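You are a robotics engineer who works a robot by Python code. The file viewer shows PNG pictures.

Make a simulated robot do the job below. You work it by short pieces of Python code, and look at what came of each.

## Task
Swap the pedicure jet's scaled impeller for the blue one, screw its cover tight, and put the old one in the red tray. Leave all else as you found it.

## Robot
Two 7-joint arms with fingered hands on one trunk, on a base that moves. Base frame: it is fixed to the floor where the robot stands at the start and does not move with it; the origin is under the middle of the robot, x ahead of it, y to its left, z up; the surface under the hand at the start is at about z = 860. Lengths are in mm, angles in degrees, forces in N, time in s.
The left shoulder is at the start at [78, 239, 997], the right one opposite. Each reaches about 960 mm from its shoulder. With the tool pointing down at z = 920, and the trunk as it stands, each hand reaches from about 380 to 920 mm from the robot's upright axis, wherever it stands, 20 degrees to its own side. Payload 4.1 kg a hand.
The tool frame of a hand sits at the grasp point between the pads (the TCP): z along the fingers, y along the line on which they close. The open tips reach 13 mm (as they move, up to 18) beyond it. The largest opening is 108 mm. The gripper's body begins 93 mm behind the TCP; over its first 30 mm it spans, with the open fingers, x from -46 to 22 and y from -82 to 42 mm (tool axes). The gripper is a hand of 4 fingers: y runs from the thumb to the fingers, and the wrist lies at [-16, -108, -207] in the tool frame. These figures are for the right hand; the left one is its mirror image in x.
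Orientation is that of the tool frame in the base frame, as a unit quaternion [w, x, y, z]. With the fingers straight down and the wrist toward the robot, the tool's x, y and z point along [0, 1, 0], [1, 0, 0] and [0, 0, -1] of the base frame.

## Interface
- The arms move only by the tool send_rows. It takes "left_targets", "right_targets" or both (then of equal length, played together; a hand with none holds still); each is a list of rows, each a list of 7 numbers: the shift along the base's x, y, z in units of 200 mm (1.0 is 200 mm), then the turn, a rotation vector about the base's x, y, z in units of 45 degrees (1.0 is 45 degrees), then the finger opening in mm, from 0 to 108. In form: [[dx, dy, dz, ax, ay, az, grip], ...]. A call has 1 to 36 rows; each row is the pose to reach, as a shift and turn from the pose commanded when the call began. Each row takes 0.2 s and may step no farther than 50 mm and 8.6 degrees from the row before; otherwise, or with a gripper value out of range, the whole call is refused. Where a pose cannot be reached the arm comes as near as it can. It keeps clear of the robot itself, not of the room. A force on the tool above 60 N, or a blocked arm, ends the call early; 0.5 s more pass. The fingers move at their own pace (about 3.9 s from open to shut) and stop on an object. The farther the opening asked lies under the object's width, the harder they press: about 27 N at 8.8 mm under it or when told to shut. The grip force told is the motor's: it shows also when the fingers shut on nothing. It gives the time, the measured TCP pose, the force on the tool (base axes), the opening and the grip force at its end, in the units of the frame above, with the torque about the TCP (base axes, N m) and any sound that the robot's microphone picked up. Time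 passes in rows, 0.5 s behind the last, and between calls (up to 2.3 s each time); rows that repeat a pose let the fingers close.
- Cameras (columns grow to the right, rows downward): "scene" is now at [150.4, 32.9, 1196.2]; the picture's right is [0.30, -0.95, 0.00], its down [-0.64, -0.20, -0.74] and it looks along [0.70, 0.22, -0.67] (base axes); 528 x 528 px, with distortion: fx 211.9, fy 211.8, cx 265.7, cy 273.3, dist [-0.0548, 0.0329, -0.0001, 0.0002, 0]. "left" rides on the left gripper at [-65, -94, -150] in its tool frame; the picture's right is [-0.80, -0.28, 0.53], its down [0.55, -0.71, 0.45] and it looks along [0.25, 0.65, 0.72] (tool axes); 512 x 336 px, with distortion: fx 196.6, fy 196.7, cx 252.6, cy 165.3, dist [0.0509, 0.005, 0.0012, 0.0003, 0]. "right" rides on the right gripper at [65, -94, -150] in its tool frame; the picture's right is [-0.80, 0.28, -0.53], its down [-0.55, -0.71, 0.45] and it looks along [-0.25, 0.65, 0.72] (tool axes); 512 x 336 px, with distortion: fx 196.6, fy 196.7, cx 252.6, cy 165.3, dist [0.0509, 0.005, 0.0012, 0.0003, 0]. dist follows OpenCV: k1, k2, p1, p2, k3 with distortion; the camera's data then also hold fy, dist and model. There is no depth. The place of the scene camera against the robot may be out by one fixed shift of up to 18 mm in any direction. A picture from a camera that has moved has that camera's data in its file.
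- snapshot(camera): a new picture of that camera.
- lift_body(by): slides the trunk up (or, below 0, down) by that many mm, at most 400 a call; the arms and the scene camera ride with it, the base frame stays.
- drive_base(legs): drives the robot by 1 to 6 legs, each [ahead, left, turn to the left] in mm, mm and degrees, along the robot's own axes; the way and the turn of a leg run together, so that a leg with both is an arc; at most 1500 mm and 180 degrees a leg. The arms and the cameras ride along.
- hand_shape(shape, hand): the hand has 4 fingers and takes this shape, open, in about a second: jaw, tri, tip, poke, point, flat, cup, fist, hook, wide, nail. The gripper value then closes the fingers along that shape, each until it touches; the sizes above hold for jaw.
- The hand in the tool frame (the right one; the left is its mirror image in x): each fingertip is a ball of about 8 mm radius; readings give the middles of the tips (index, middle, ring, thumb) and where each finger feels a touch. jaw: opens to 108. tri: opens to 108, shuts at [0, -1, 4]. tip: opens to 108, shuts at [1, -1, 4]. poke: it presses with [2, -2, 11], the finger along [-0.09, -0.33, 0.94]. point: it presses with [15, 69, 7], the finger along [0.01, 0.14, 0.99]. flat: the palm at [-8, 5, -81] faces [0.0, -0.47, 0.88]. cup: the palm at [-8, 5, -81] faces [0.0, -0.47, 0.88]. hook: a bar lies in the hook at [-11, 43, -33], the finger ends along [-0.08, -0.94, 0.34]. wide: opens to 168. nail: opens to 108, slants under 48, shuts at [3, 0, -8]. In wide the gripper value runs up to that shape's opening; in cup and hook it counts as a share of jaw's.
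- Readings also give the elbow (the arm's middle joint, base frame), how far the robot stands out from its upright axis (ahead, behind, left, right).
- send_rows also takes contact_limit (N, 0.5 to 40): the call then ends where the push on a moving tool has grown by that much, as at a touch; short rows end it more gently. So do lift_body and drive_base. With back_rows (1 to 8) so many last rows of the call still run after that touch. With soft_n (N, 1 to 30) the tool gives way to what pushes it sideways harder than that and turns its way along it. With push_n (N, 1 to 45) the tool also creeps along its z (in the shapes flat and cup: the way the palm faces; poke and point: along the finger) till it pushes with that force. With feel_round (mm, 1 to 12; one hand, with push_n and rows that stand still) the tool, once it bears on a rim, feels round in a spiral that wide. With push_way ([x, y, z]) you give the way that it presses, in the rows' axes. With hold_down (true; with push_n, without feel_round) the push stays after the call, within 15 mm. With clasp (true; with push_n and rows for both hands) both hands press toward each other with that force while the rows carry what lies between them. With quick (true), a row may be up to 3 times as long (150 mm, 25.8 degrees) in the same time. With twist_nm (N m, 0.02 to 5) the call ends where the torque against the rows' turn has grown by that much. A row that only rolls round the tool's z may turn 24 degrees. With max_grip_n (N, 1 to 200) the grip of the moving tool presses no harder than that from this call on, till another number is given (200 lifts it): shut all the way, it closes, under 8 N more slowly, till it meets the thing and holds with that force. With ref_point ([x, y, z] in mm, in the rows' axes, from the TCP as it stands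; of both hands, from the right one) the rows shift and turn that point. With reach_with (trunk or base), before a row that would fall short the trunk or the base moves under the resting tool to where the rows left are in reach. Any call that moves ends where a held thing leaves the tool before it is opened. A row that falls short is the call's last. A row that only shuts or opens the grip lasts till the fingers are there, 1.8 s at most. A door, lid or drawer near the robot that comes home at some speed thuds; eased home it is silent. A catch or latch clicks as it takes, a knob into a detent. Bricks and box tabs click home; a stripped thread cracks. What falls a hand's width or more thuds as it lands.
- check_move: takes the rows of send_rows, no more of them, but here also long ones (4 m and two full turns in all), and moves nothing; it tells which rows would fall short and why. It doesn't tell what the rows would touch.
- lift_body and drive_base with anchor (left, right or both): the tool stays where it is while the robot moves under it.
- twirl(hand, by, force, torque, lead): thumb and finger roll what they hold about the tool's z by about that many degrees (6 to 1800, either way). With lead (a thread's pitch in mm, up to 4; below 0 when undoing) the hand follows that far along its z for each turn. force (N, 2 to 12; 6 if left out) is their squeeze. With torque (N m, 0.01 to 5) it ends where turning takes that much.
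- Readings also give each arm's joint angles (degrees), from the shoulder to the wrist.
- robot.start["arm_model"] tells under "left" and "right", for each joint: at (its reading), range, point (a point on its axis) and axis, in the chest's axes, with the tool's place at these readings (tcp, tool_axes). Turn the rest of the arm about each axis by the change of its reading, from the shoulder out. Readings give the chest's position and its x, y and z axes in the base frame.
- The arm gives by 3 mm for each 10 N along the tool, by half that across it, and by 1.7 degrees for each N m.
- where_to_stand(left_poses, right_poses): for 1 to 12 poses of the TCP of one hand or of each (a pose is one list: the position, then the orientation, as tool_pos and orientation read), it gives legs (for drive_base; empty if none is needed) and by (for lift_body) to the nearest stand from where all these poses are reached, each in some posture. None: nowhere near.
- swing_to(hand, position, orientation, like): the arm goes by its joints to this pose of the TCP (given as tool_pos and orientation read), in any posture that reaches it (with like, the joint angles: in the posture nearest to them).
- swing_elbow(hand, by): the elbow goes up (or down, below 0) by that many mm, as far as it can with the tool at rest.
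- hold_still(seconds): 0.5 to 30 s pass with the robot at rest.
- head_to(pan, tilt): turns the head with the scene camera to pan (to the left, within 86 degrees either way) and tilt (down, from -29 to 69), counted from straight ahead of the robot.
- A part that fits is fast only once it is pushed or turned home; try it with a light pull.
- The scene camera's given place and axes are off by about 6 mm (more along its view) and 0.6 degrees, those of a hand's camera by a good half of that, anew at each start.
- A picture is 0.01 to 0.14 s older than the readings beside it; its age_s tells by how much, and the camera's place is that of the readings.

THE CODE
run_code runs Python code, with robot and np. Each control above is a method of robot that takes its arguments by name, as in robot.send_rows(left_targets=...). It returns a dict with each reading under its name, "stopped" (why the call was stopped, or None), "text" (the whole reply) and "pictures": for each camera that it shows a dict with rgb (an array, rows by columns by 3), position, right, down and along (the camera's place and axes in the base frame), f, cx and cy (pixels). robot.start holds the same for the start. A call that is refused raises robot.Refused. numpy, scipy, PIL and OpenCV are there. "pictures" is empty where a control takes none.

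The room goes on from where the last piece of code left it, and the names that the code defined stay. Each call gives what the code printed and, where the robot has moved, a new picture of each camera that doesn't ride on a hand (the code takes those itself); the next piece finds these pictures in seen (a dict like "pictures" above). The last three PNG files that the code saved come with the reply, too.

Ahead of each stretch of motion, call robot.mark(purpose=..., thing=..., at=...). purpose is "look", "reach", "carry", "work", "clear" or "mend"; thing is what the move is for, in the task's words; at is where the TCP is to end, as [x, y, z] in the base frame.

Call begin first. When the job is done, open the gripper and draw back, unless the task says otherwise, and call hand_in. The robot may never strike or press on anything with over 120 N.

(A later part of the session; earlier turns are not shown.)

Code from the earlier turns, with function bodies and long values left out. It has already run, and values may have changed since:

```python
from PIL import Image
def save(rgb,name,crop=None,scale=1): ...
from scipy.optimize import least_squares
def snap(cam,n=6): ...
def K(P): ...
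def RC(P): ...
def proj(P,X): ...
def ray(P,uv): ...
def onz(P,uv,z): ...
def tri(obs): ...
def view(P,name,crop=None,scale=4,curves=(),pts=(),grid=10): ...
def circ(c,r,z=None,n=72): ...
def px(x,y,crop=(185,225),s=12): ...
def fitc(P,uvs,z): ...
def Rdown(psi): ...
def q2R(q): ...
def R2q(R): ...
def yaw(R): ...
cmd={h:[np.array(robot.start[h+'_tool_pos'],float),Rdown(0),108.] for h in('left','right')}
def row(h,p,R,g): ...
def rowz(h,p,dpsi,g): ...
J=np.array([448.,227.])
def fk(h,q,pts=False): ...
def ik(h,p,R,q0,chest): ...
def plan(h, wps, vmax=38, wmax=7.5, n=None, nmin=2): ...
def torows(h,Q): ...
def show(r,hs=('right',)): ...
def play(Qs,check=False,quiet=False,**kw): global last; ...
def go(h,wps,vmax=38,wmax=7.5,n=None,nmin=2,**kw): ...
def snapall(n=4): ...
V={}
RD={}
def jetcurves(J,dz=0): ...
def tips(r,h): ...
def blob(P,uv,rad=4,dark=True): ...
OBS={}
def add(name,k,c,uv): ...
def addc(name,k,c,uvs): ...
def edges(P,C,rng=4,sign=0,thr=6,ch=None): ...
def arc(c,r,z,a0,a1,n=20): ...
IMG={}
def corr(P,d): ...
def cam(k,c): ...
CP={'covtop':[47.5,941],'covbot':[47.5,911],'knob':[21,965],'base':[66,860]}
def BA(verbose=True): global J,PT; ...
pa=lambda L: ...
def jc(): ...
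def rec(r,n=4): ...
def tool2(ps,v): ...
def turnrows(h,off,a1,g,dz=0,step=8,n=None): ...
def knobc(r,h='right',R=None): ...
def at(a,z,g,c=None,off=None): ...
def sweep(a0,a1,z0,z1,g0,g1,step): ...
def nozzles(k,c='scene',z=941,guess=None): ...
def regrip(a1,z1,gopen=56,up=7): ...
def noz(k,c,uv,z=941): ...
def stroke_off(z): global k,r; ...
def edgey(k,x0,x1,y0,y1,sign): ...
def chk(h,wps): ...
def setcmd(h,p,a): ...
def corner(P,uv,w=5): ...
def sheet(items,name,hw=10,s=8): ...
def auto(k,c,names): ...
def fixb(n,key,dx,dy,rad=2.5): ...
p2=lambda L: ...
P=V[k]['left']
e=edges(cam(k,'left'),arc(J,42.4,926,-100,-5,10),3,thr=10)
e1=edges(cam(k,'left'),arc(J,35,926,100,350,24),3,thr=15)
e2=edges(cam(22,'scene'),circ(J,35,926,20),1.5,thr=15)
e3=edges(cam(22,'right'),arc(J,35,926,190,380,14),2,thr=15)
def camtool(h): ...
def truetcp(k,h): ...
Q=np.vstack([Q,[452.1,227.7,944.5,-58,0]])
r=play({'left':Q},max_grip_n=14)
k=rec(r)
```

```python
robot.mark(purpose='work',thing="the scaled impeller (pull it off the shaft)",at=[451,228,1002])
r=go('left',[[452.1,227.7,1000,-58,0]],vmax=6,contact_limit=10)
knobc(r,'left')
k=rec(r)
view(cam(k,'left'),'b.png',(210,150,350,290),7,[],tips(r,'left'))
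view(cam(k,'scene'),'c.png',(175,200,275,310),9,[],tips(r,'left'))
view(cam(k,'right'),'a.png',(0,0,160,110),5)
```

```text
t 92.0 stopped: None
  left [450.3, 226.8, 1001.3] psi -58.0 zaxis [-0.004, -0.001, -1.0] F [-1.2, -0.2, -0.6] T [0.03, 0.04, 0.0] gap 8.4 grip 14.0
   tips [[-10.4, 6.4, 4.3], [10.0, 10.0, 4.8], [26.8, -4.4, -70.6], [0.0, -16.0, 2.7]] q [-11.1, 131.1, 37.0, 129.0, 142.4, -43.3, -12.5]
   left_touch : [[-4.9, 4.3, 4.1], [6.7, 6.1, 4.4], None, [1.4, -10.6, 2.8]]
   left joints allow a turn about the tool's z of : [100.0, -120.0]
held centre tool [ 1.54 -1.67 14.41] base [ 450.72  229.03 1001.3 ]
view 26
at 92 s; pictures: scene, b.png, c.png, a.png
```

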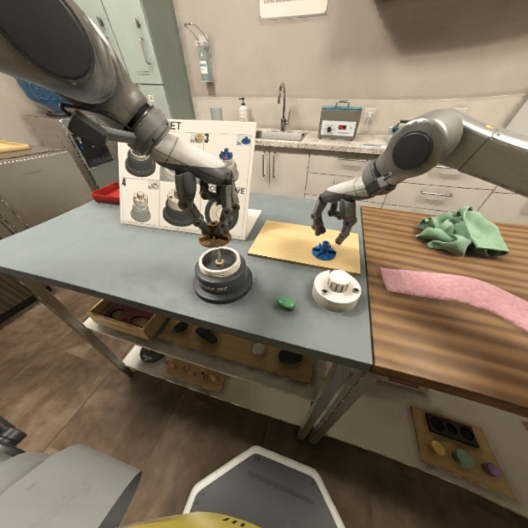

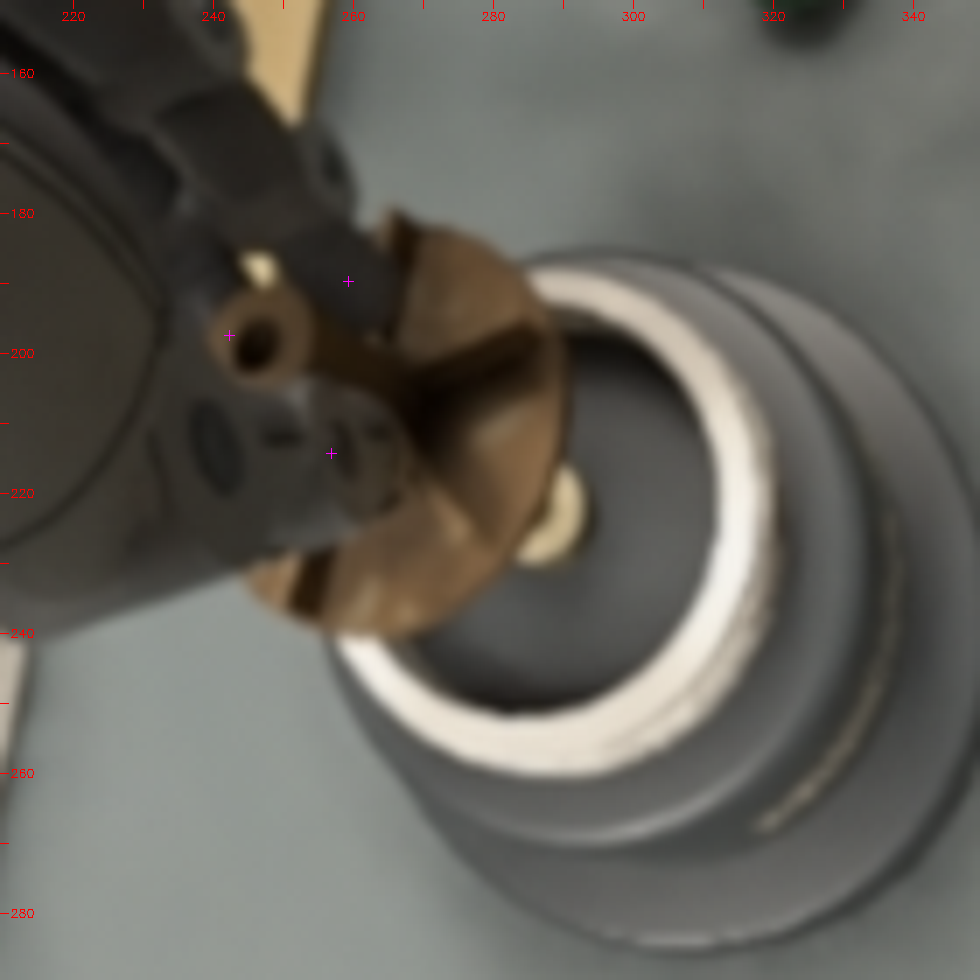

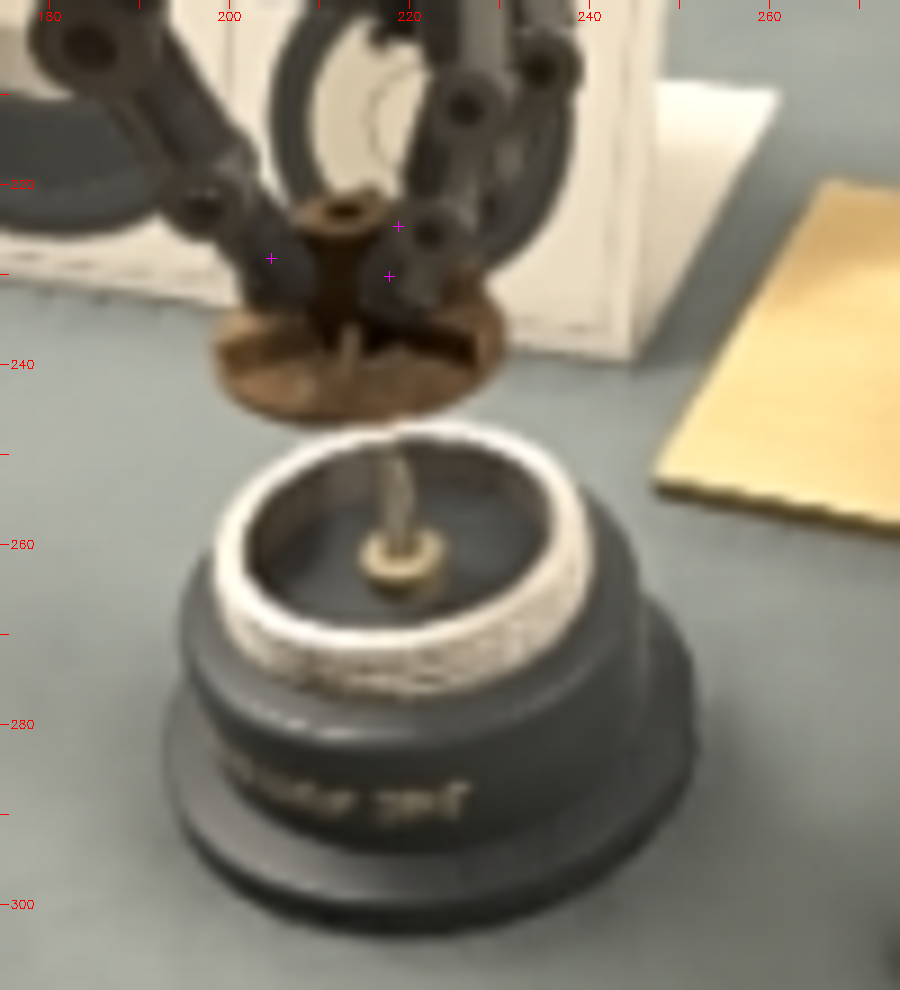

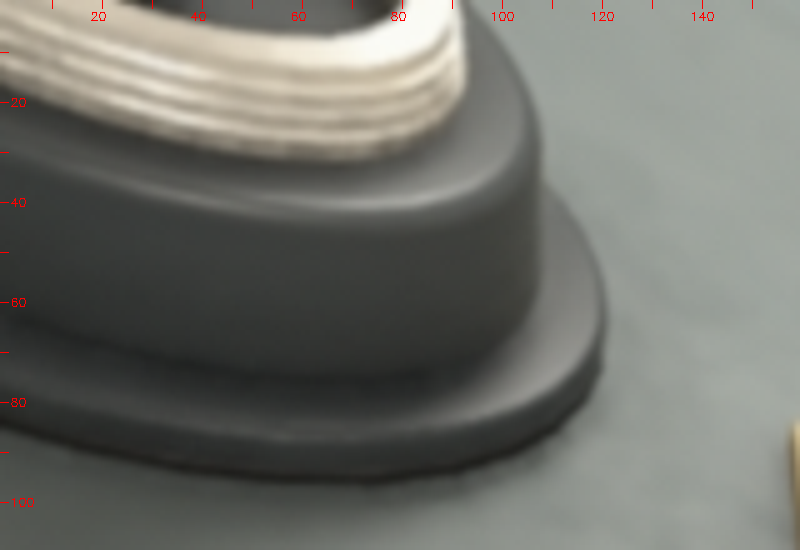

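```python
robot.mark(purpose='carry',thing="the scaled impeller (out of the way, toward the red tray)",at=[490,420,960])
go('left',[[465,300,1000,-61,0],[490,420,960,-66,0]],check=True)
r=go('left',[[465,300,1000,-61,0],[490,420,960,-66,0]],vmax=30)
k=rec(r); KS=k
view(cam(k,'left'),'a.png',(220,10,380,140),7,[circ(J,*CP['rimin']),circ(J,3,946)])
robot.mark(purpose='reach',thing="the blue impeller",at=[617,24,895])
Q=plan('right',[[617.6,25.2,895.2,45,30]],vmax=12,wmax=4)
Q=np.vstack([Q,[617.6,25.2,895.2,45,0]])
r=play({'right':Q},max_grip_n=14)
knobc(r)
k=rec(r)
view(cam(k,'right'),'b.png',(180,150,300,270),7,[circ(PT['E'],9),circ(PT['E'],31,868.5)],tips(r,'right'))
view(cam(k,'scene'),'c.png',(290,200,380,290),8,[],tips(r,'right'))
```

```text
every row is in reach
left fingertips at the last pose, as now bent (base frame): [[483.0, 409.0, 957.0], [501.0, 414.0, 957.0], [511.0, 434.0, 1032.0], [482.0, 434.0, 958.0]]
t 94.3 stopped: None
  left [488.8, 419.9, 960.2] psi -65.9 zaxis [-0.008, -0.002, -1.0] F [-0.9, -0.3, 1.0] T [0.05, 0.02, 0.03] gap 7.9 grip 14.3
   tips [[-10.4, 6.4, 4.3], [10.0, 10.0, 4.8], [26.8, -4.4, -70.6], [0.3, -14.9, 2.8]] q [-21.8, 117.6, 33.6, 106.0, 145.2, -65.3, -48.3]
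   left_touch : [[-4.8, 3.6, 3.8], [6.8, 6.4, 3.6], None, [0.3, -10.3, 3.3]]
   left joints allow a turn about the tool's z of : [140.0, -200.0]
view 27
t 97.6 stopped: None
  right [616.0, 24.2, 894.4] psi 45.1 zaxis [0.0, 0.0, -1.0] F [-0.1, 0.1, 0.7] T [0.0, -0.06, -0.03] gap 10.2 grip 14.0
   tips [[9.7, 13.8, 4.9], [-10.6, 9.3, 3.6], [-26.5, -7.8, -66.0], [0.0, -12.6, 3.4]] q [87.4, 44.6, -63.5, 92.2, -97.9, 65.1, -157.0]
   left_touch : [[-5.0, 4.3, 4.0], [7.0, 5.9, 3.6], None, [0.8, -10.7, 2.9]]
   right_touch : [[9.4, 10.7, 6.1], [-5.0, 6.8, 3.5], None, [1.0, -6.8, 3.1]]
   right joints allow a turn about the tool's z of : [360.0, -10.0]
held centre tool [ 1.72  1.75 14.45] base [616.02  26.65 894.4 ]
view 28
at 98 s; pictures: scene, a.png, b.png, c.png
```

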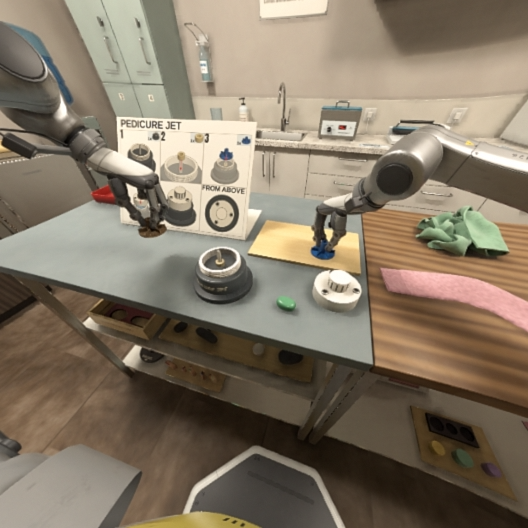

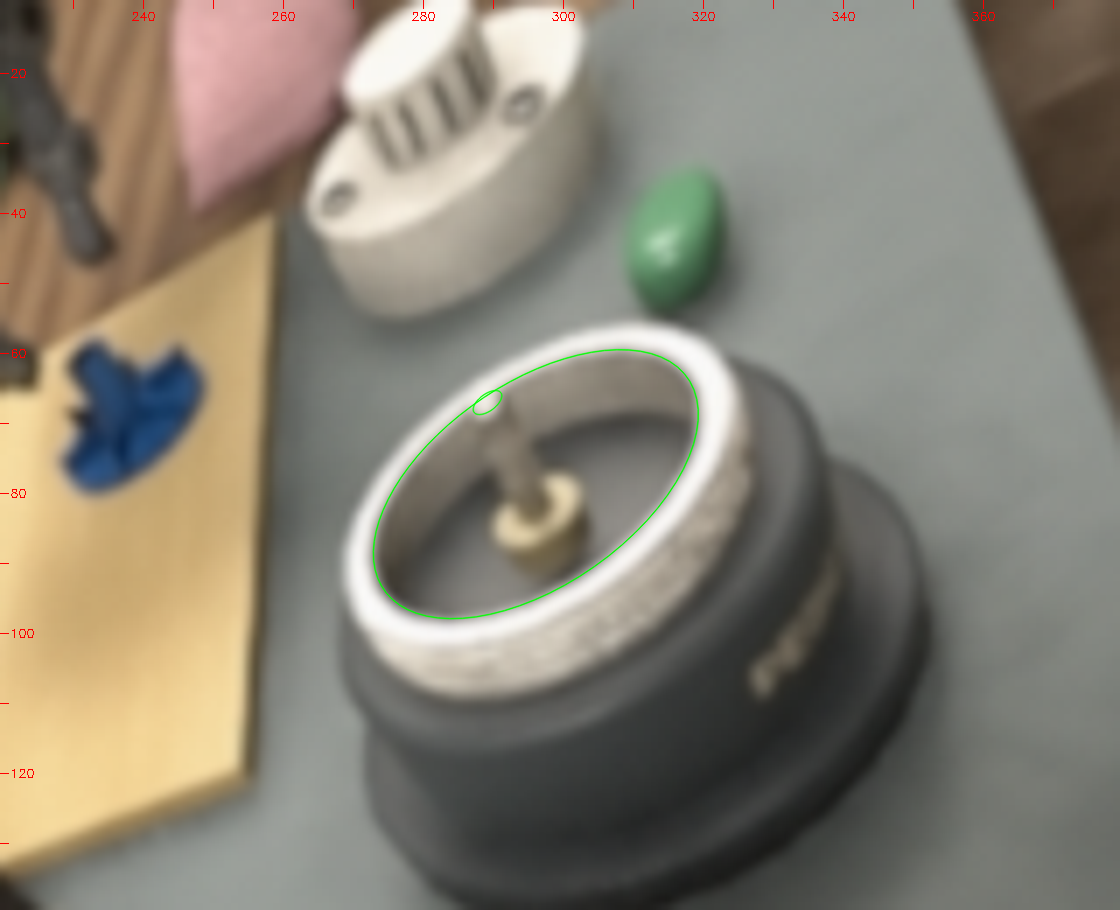

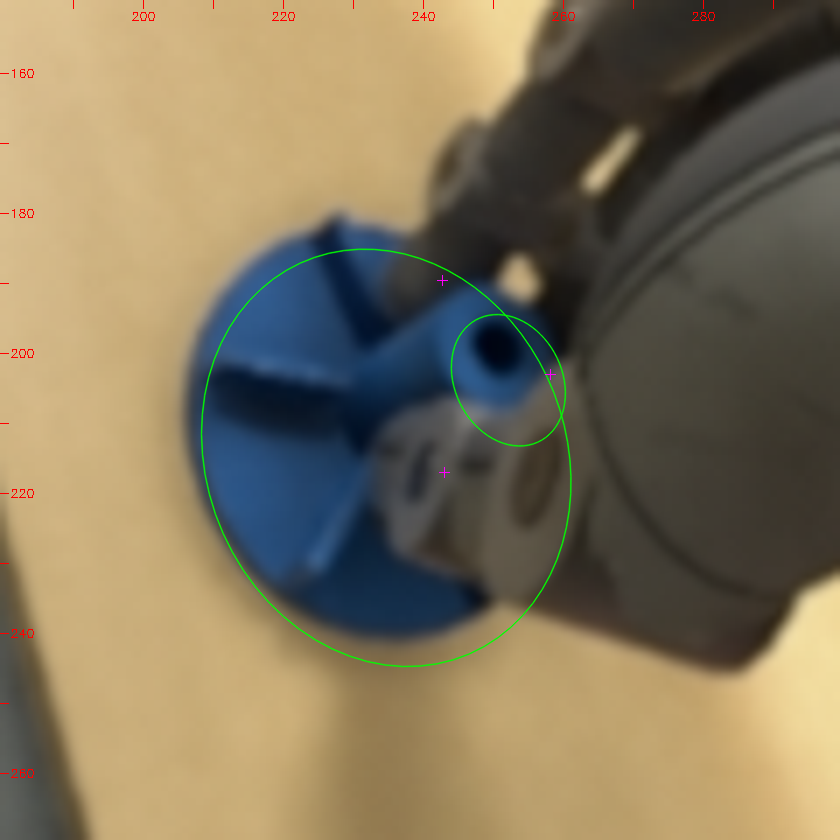

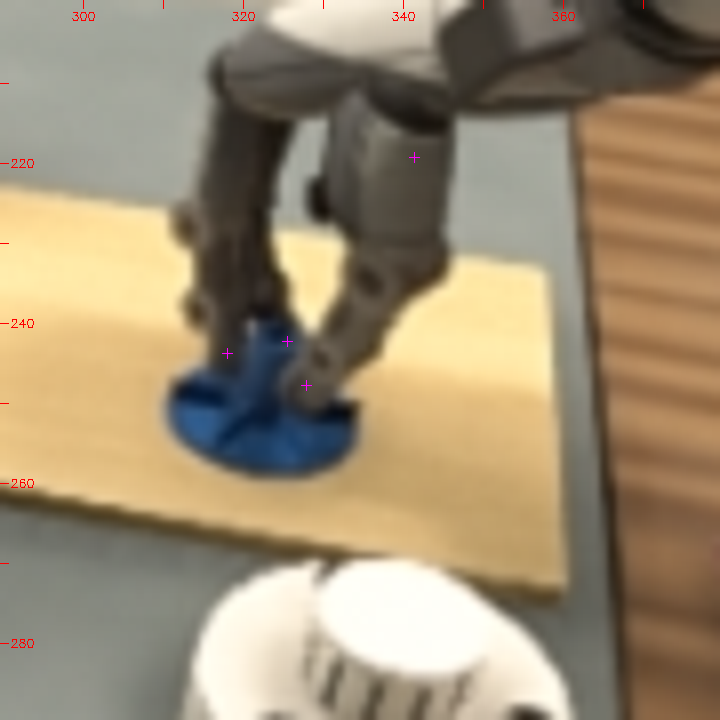

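```python
robot.mark(purpose='carry',thing="the blue impeller",at=[451,225,946])
W=[[612,32,935,45,0],[545,115,998,45,0],[465,210,1000,45,0],[452,226,985,45,0]]
go('right',W,check=True)
r=go('right',W,vmax=28)
knobc(r)
k=rec(r,6)
view(cam(k,'left'),'a.png',(230,10,350,120),8,[circ(J,*CP['rimin']),circ(J,3,946),circ(J,31,956)])
view(cam(k,'right'),'b.png',(170,150,290,270),8,[circ(J,*CP['rimin']),circ(J,9,989.5),circ(J,31,958.5)])
view(cam(k,'scene'),'c.png',(180,210,260,290),11,[circ(J,*CP['rimin']),circ(J,3,946),circ(J,31,956)])
```

```text
every row is in reach
right fingertips at the last pose, as now bent (base frame): [[454.0, 241.0, 980.0], [465.0, 224.0, 982.0], [464.0, 200.0, 1051.0], [442.0, 216.0, 982.0]]
t 101.1 stopped: None
  right [449.6, 225.4, 984.2] psi 45.1 zaxis [0.0, 0.0, -1.0] F [-0.3, 0.6, -1.1] T [-0.01, 0.02, -0.01] gap 10.5 grip 10.0
   tips [[10.0, 13.4, 4.1], [-10.5, 10.9, 2.8], [-27.1, -3.6, -71.3], [-0.5, -13.3, 3.0]] q [109.9, 21.7, -63.3, 91.7, -98.4, 75.5, -127.0]
   left_touch : [[-6.3, 3.6, 4.1], [6.8, 6.2, 4.5], None, [0.7, -10.7, 3.5]]
   right_touch : [[7.3, 9.4, 5.2], [-5.1, 8.1, 2.5], None, [1.8, -6.6, 3.7]]
   right joints allow a turn about the tool's z of : [70.0, -30.0]
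held centre tool [ 1.05  1.51 14.89] base [449.92 227.21 984.2 ]
view 29
at 101 s; pictures: scene, a.png, b.png, c.png
```

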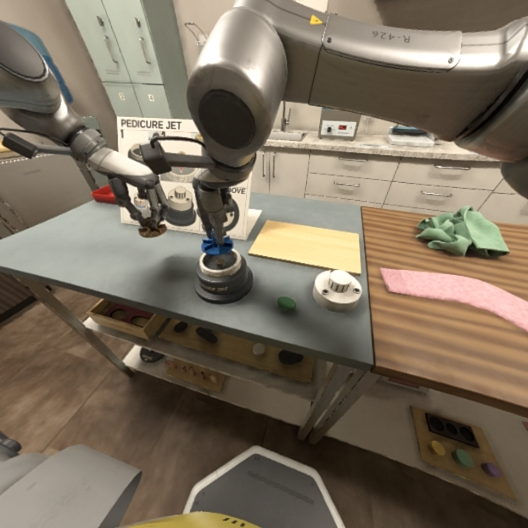

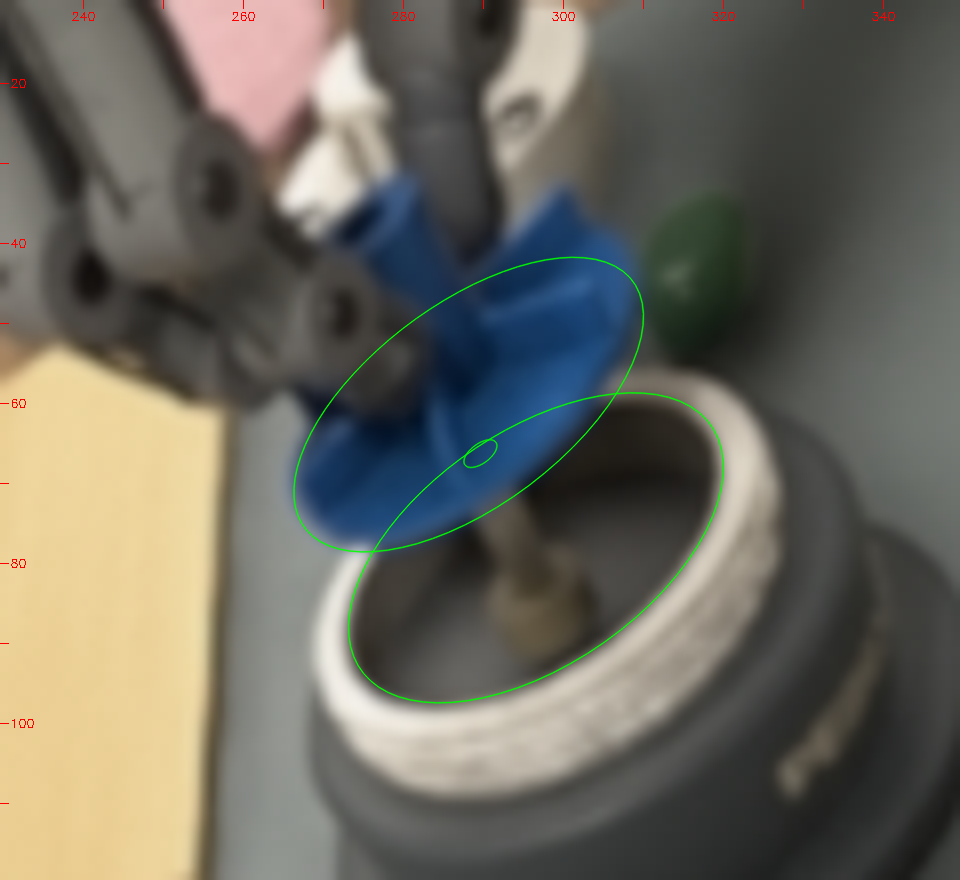

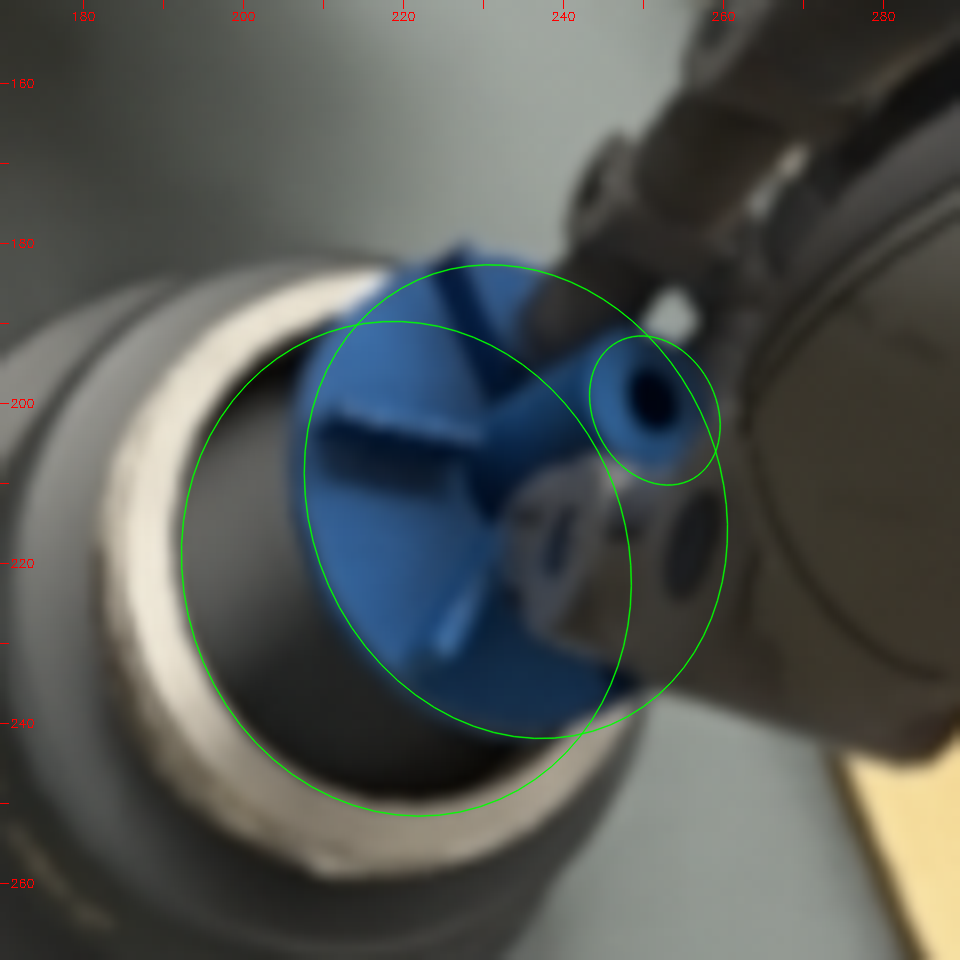

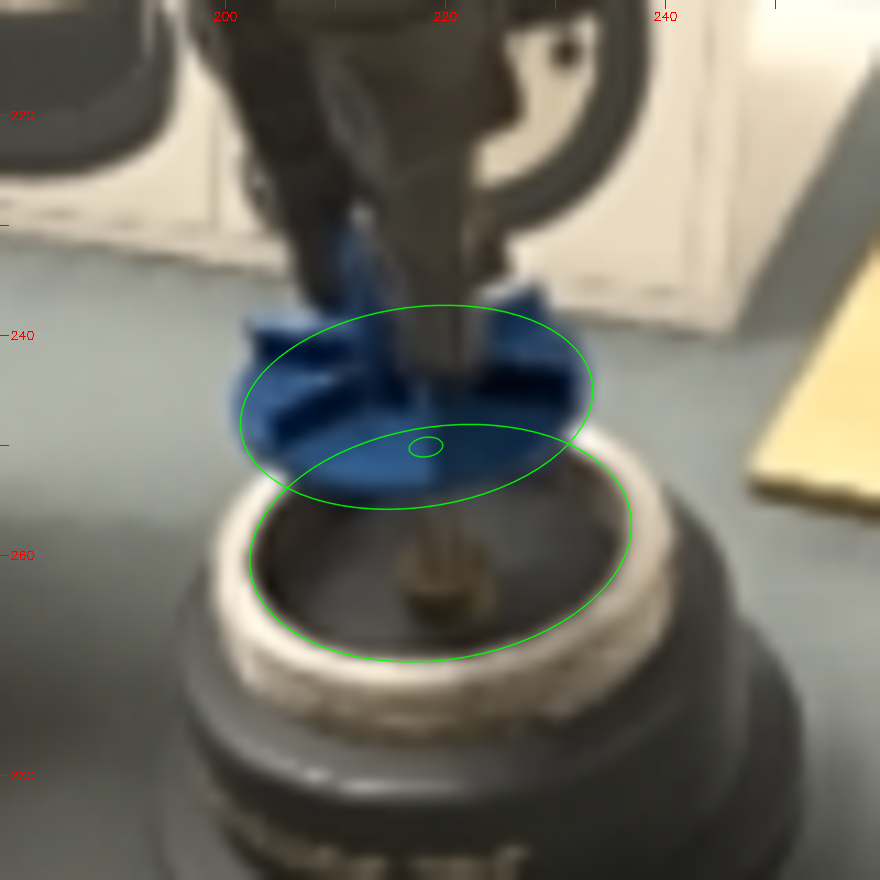

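```python
blue=lambda g:g[...,2]-g[...,0]
def align(k,c,a0,a1,rng=3):
    P=cam(k,c); e=edges(P,arc(J,*CP['rimin'],a0,a1,int(abs(a1-a0)/10)),rng,thr=12)
    def f(d):
        Q=corr(P,np.r_[d,0,0,0]); X=onz(Q,e,CP['rimin'][1]); return np.r_[(np.linalg.norm(X[:,:2]-J,axis=1)-CP['rimin'][0])/.4,d/[1.5,1.5,.8]]
    s=least_squares(f,np.zeros(3),loss='soft_l1'); print(c,len(e),s.x,np.std(s.fun)); return corr(P,np.r_[s.x,0,0,0])
PA={'left':align(k,'left',10,260),'right':align(k,'right',105,270),'scene':align(k,'scene',100,330,1.5)}
E={'left':edges(PA['left'],arc(J,31.3,957,10,200,22),3,thr=6,ch=blue),
   'right':edges(PA['right'],arc(J,31.3,957,60,250,22),3,thr=6,ch=blue),
   'scene':edges(PA['scene'],arc(J,31.3,957,105,320,22),1.6,thr=6,ch=blue)}
Pb=cam(23,'right'); eb=edges(Pb,arc(PT['E'],31.3,867,50,250,22),3,thr=6,ch=blue)
eb=np.vstack([eb,edges(Pb,arc(PT['E'],31.3,868,-50,20,8),3,thr=6,ch=blue)])
def sil(P,e,c,r,z0,th=3):
    return np.min([np.linalg.norm(onz(P,e,z)[:,:2]-c,axis=1) for z in(z0,z0+th)],0)-r
s=least_squares(lambda p:sil(Pb,eb,p[:2],p[2],865.6),[616,23,31],loss='soft_l1',f_scale=.4); print('disc on plank',s.x,s.fun.std()); RDISC=s.x[2]
s=least_squares(lambda p:np.r_[np.concatenate([sil(PA[c],E[c],p[:2],p[3],p[2]) for c in E]),(p[3]-RDISC)*1.5],[*J,956,31],loss='soft_l1',f_scale=.4)
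print('disc',s.x,s.fun.std(),'J',J,[len(e) for e in E.values()]); D=s.x
hub=tri([(PA['right'],blob(PA['right'],(251,199.3),6)),(PA['left'],blob(PA['left'],(274.3,37.6),3.5))]); print('hub',hub)
print('bush top',tri([(cam(KS,'left'),(296,82.3)),(cam(26,'scene'),(219.1,261.3))]))
view(PA['left'],'a.png',(230,10,350,120),8,[circ(J,*CP['rimin']),circ(D,D[3]),circ(D,D[3],D[2]+3),circ(D,8.5,D[2]+34)])
view(PA['right'],'b.png',(170,150,290,270),8,[circ(J,*CP['rimin']),circ(D,D[3]),circ(D,D[3],D[2]+3),circ(D,8.5,D[2]+34)])
```

```text
left 22 [ 0.61 -1.16 -0.16] 1.7020852757148315
right 14 [ 1.35  1.46 -0.06] 0.36349441546028866
scene 21 [ 0.25  0.2  -0.38] 0.524161167384559
disc on plank [617.4   23.68  30.93] 0.22137813338913198
disc [450.34 227.04 958.32  30.92] 0.7518381560508546 J [450.54 227.66] [20, 20, 20]
hub (array([451.85, 227.06, 989.58]), [array([ 0.1, -0. ]), array([0.1, 0. ])])
bush top (array([450.36, 228.13, 918.07]), [array([0.4, 0.1]), array([ 0.2, -0.3])])
at 101 s; pictures: a.png, b.png
```

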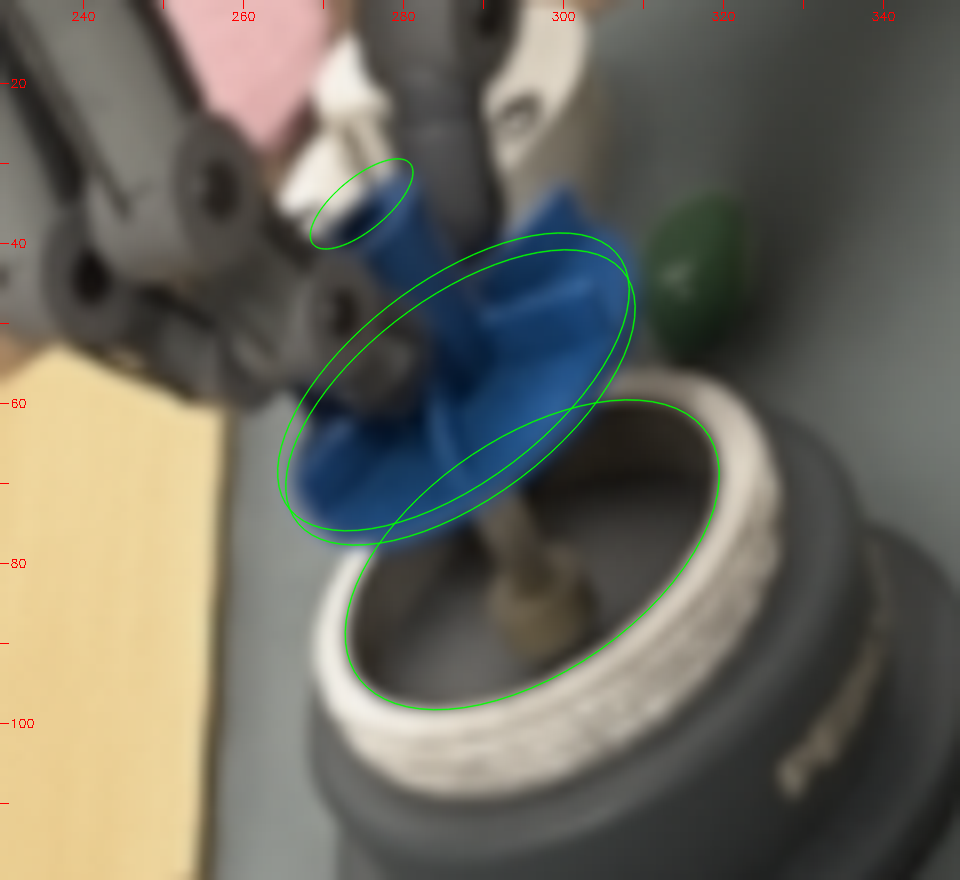

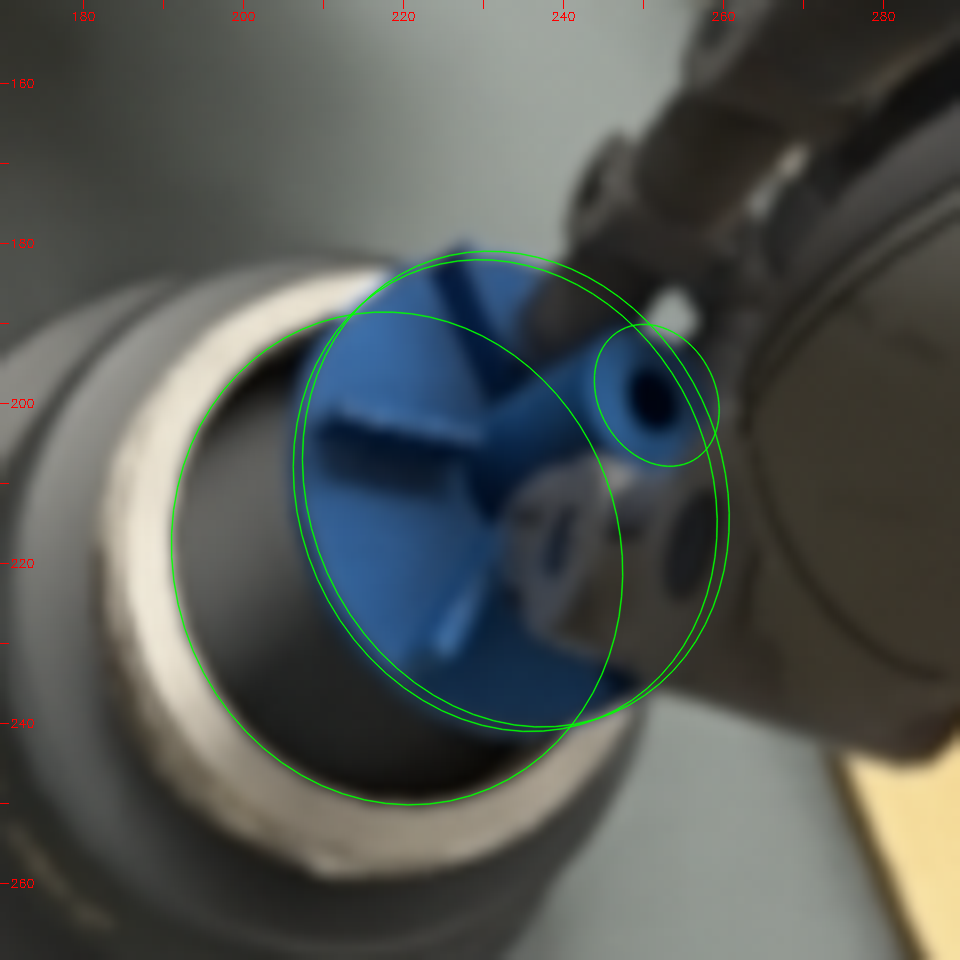

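```python
r=go('right',[[452.1,226.6,976,45,0],[452.1,226.6,942,45,0]],vmax=3.2,contact_limit=3.5)
knobc(r)
k=rec(r,6)
view(cam(k,'left'),'a.png',(230,10,350,120),8,[circ(J,8.5,950.4)])
view(cam(k,'right'),'b.png',(170,150,290,270),8,[circ(J,*CP['rimin']),circ(J,8.5,950.4)])
view(cam(k,'scene'),'c.png',(180,210,260,290),11,[])
```

```text
t 104.9 stopped: stopped in row 16 (right hand): the force on the tool changed by as much as was asked; the commanded pose now lies on the row's line, as far along as the tool got
  right [451.7, 226.8, 945.8] psi 45.1 zaxis [0.0, 0.0, -1.0] F [-1.1, 0.7, 1.6] T [0.02, 0.0, 0.0] gap 9.7 grip 12.0
   tips [[9.2, 13.0, 4.2], [-10.3, 11.2, 3.7], [-27.1, -3.6, -71.3], [-0.5, -13.3, 3.0]] q [107.3, 20.8, -65.8, 94.0, -101.9, 73.3, -124.4]
   left_touch : [[-4.2, 3.6, 4.4], [7.3, 6.5, 4.5], None, [1.2, -10.4, 3.4]]
   right_touch : [[7.2, 9.1, 4.8], [-5.1, 6.9, 3.2], None, [1.0, -8.0, 3.0]]
   right joints allow a turn about the tool's z of : [70.0, -30.0]
   stopped in row 16 (right hand) : the force on the tool changed by as much as was asked; the commanded pose now lies on the row's line, as far along as the tool got
held centre tool [ 0.45  1.29 14.62] base [452.29 228.03 945.8 ]
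view 30
at 105 s; pictures: scene, a.png, b.png, c.png
```

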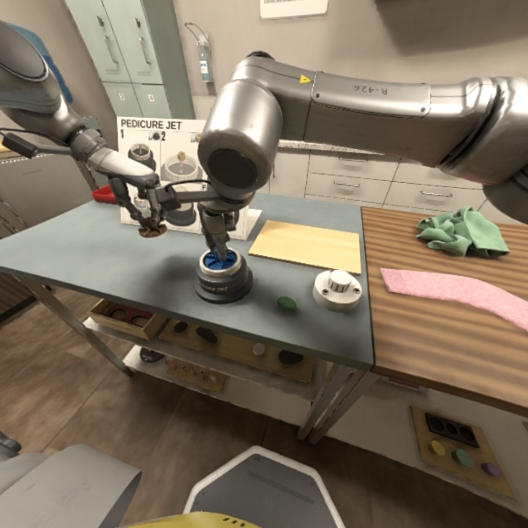

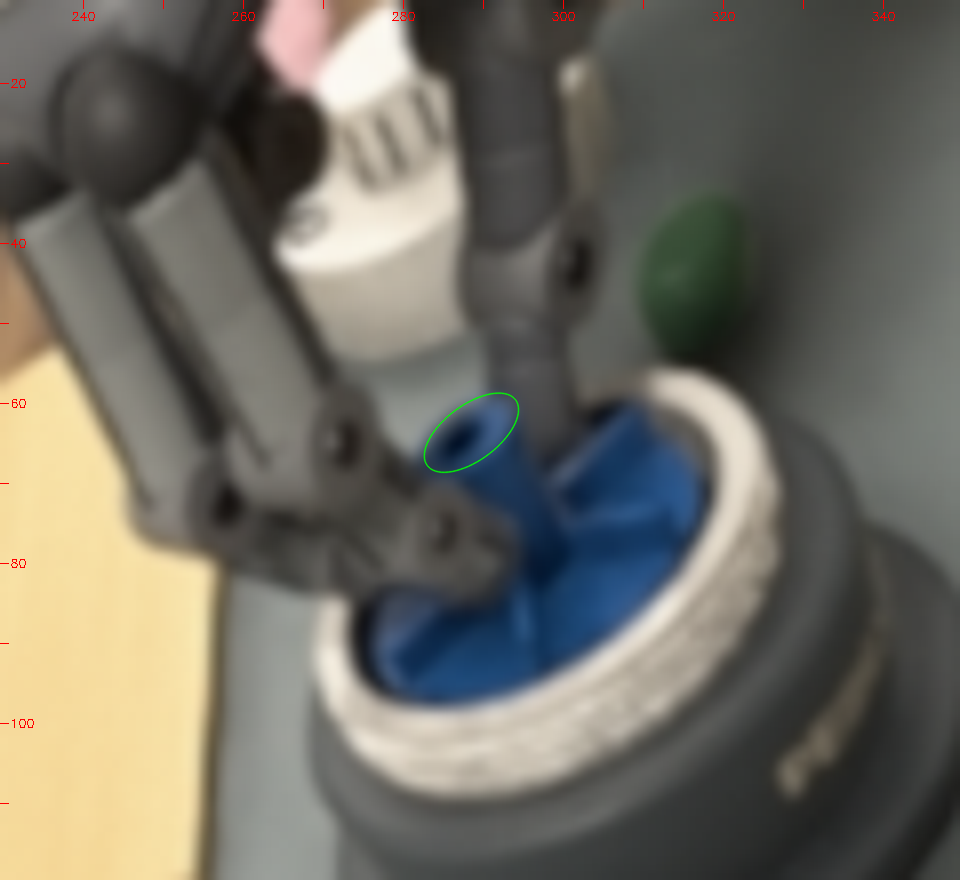

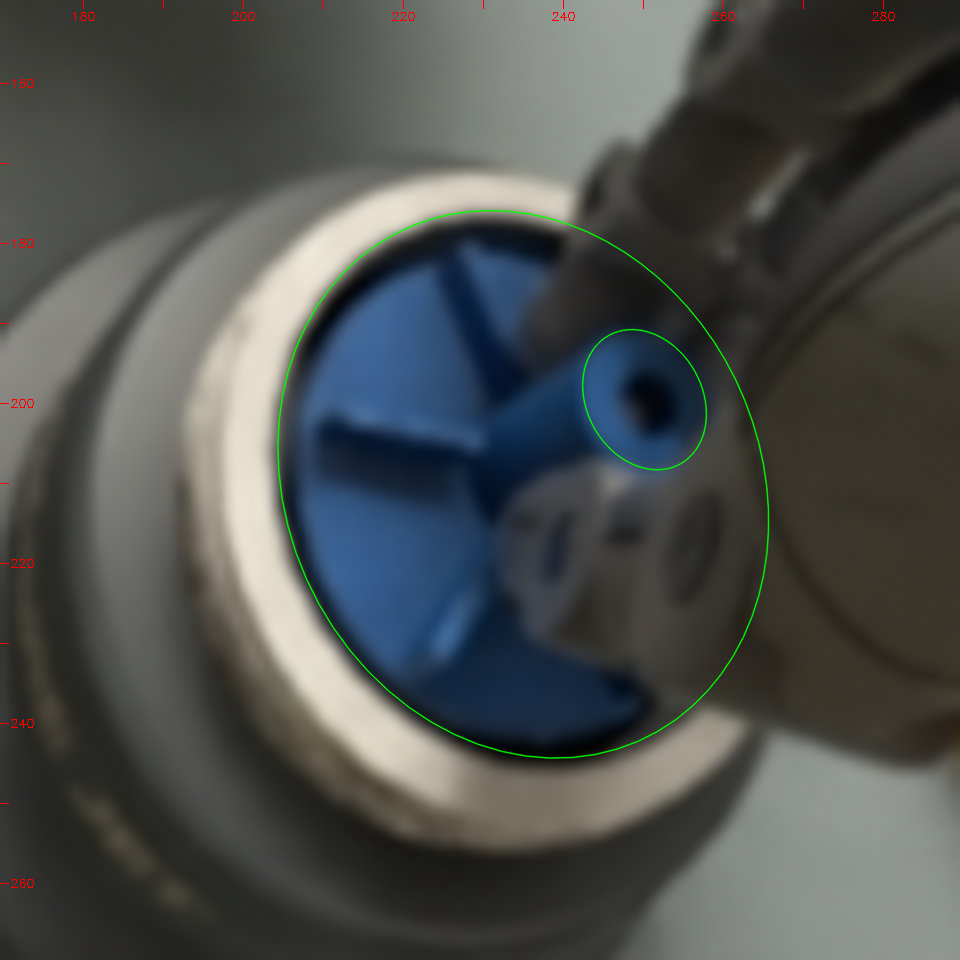

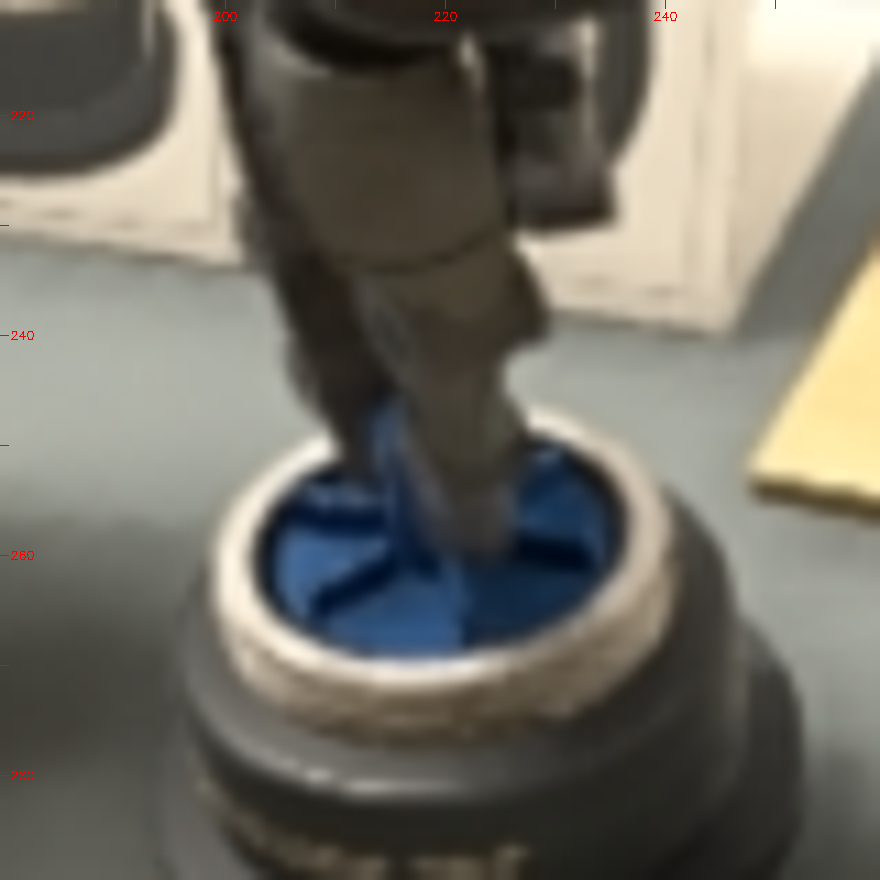

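```python
setcmd('right',[452.1,226.6,945.2],45)
robot.mark(purpose='work',thing="the blue impeller (press it home)",at=[451,226,944])
r=play({'right':np.array([[452.1,226.6,944,45,0],[452.1,226.6,942.8,45,0]])})
k=rec(r,6)
for j in(k-1,k): print(blob(V[j]['left'],(287.3,64.3),3),blob(V[j]['right'],(250.8,200),6))
Image.fromarray(np.hstack([view(cam(j,'left'),None,(260,40,335,115),7) for j in(k-1,k)])).save('b.png')
```

```text
t 105.8 stopped: None
  right [451.9, 225.5, 943.8] psi 45.1 zaxis [0.001, 0.002, -1.0] F [0.7, 0.9, 3.6] T [0.03, -0.07, -0.02] gap 11.8 grip 13.8
   tips [[9.2, 13.0, 4.2], [-8.3, 11.3, 2.3], [-27.1, -3.6, -71.3], [-0.5, -13.3, 3.0]] q [107.2, 20.9, -65.9, 94.2, -102.1, 73.3, -124.2]
   left_touch : [[-4.5, 4.5, 3.2], [7.0, 5.8, 3.6], None, [1.3, -9.7, 3.2]]
   right_touch : [[8.2, 10.0, 4.5], [-6.1, 7.6, 4.7], None, [0.8, -8.1, 4.4]]
   right joints allow a turn about the tool's z of : [70.0, -30.0]
view 31
[286.8   64.88] [251.37 199.57]
[286.74  65.03] [251.67 199.3 ]
at 106 s; pictures: scene, b.png
```

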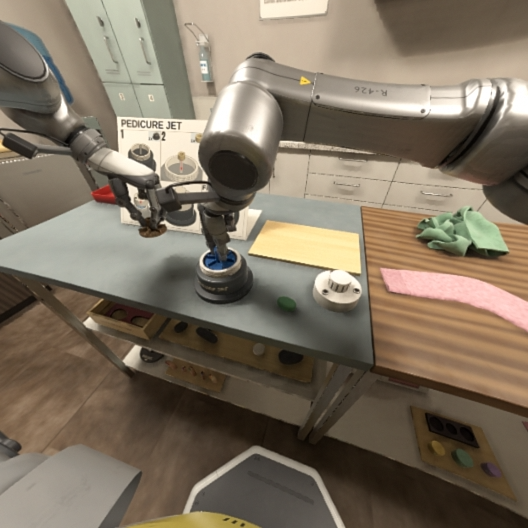

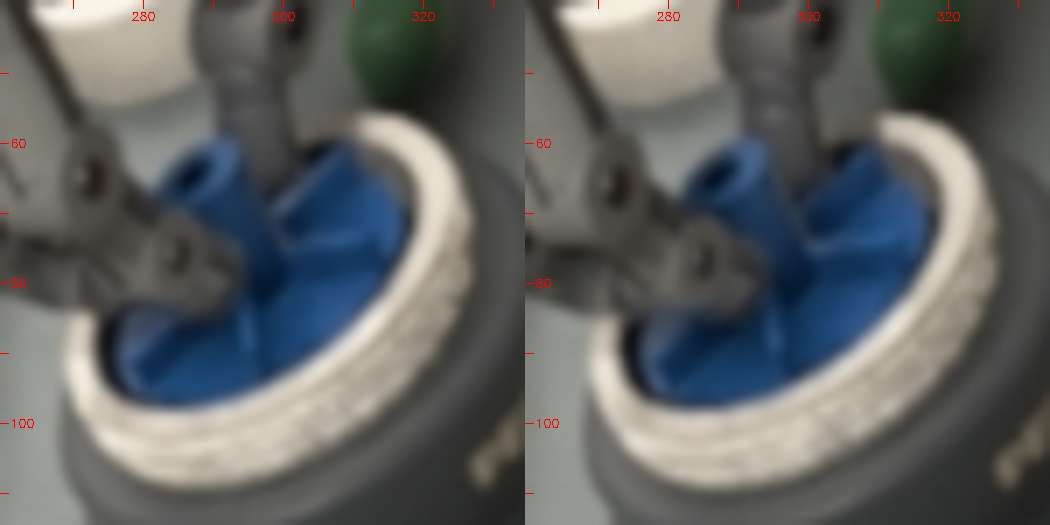

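```python
robot.mark(purpose='clear',thing="the blue impeller",at=[451,222,980])
r=play({'right':np.array([[452.1,226.6,944.5,45,32],[452.1,226.6,957,45,34],[452.5,224,980,45,38]])},quiet=True)
robot.mark(purpose='reach',thing="the jet's cover",at=[489,-16,905])
r=go('right',[[468,130,990,50,46],[486,10,962,58,56],[490,-15,935,60,56]],vmax=34)
k=rec(r,6)
print('old',OBS['H'][(22,'scene')]-OBS['d3'][(22,'scene')],'new',blob(V[k]['scene'],(217.3,248.3),2.5)-blob(V[k]['scene'],OBS['d3'][(22,'scene')],2.2))
Image.fromarray(np.hstack([view(cam(j,'scene'),None,(188,225,258,305),8) for j in(22,k)])).save('a.png')
KC=np.array([489,-15.8,0])+tool2(60,(3.5,0))
view(cam(k,'right'),'b.png',(100,0,340,300),3.6,[circ(KC,21,911),circ(KC,47.7,887)],tips(r,'right'))
print(truetcp(k,'right')-cmd['right'][0],truetcp(21,'right')-[490,-15,918],truetcp(22,'right'))
```

```text
t 109.5 stopped: None
  right [487.1, -16.3, 935.4] psi 60.2 zaxis [-0.001, 0.004, -1.0] F [0.1, 0.5, -0.2] T [0.03, 0.0, -0.04] gap 55.3 grip 0.0
   tips [[10.3, 35.4, 3.9], [-8.5, 36.3, 3.6], [-27.1, -8.1, -60.6], [-3.1, -37.3, 2.6]] q [85.1, 55.4, -55.7, 113.4, -88.1, 67.8, -161.0]
   left_touch : [[-4.2, 3.6, 3.4], [7.2, 5.9, 4.6], None, [1.2, -10.1, 3.1]]
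   right joints allow a turn about the tool's z of : [360.0, 0.0]
view 32
old [ 1.79 26.78] new [ 5.33 29.25]
[-3.12 -1.49 -0.48] [-0.65 -0.76  0.34] [489.73 -16.44 905.28]
at 109 s; pictures: scene, a.png, b.png
```

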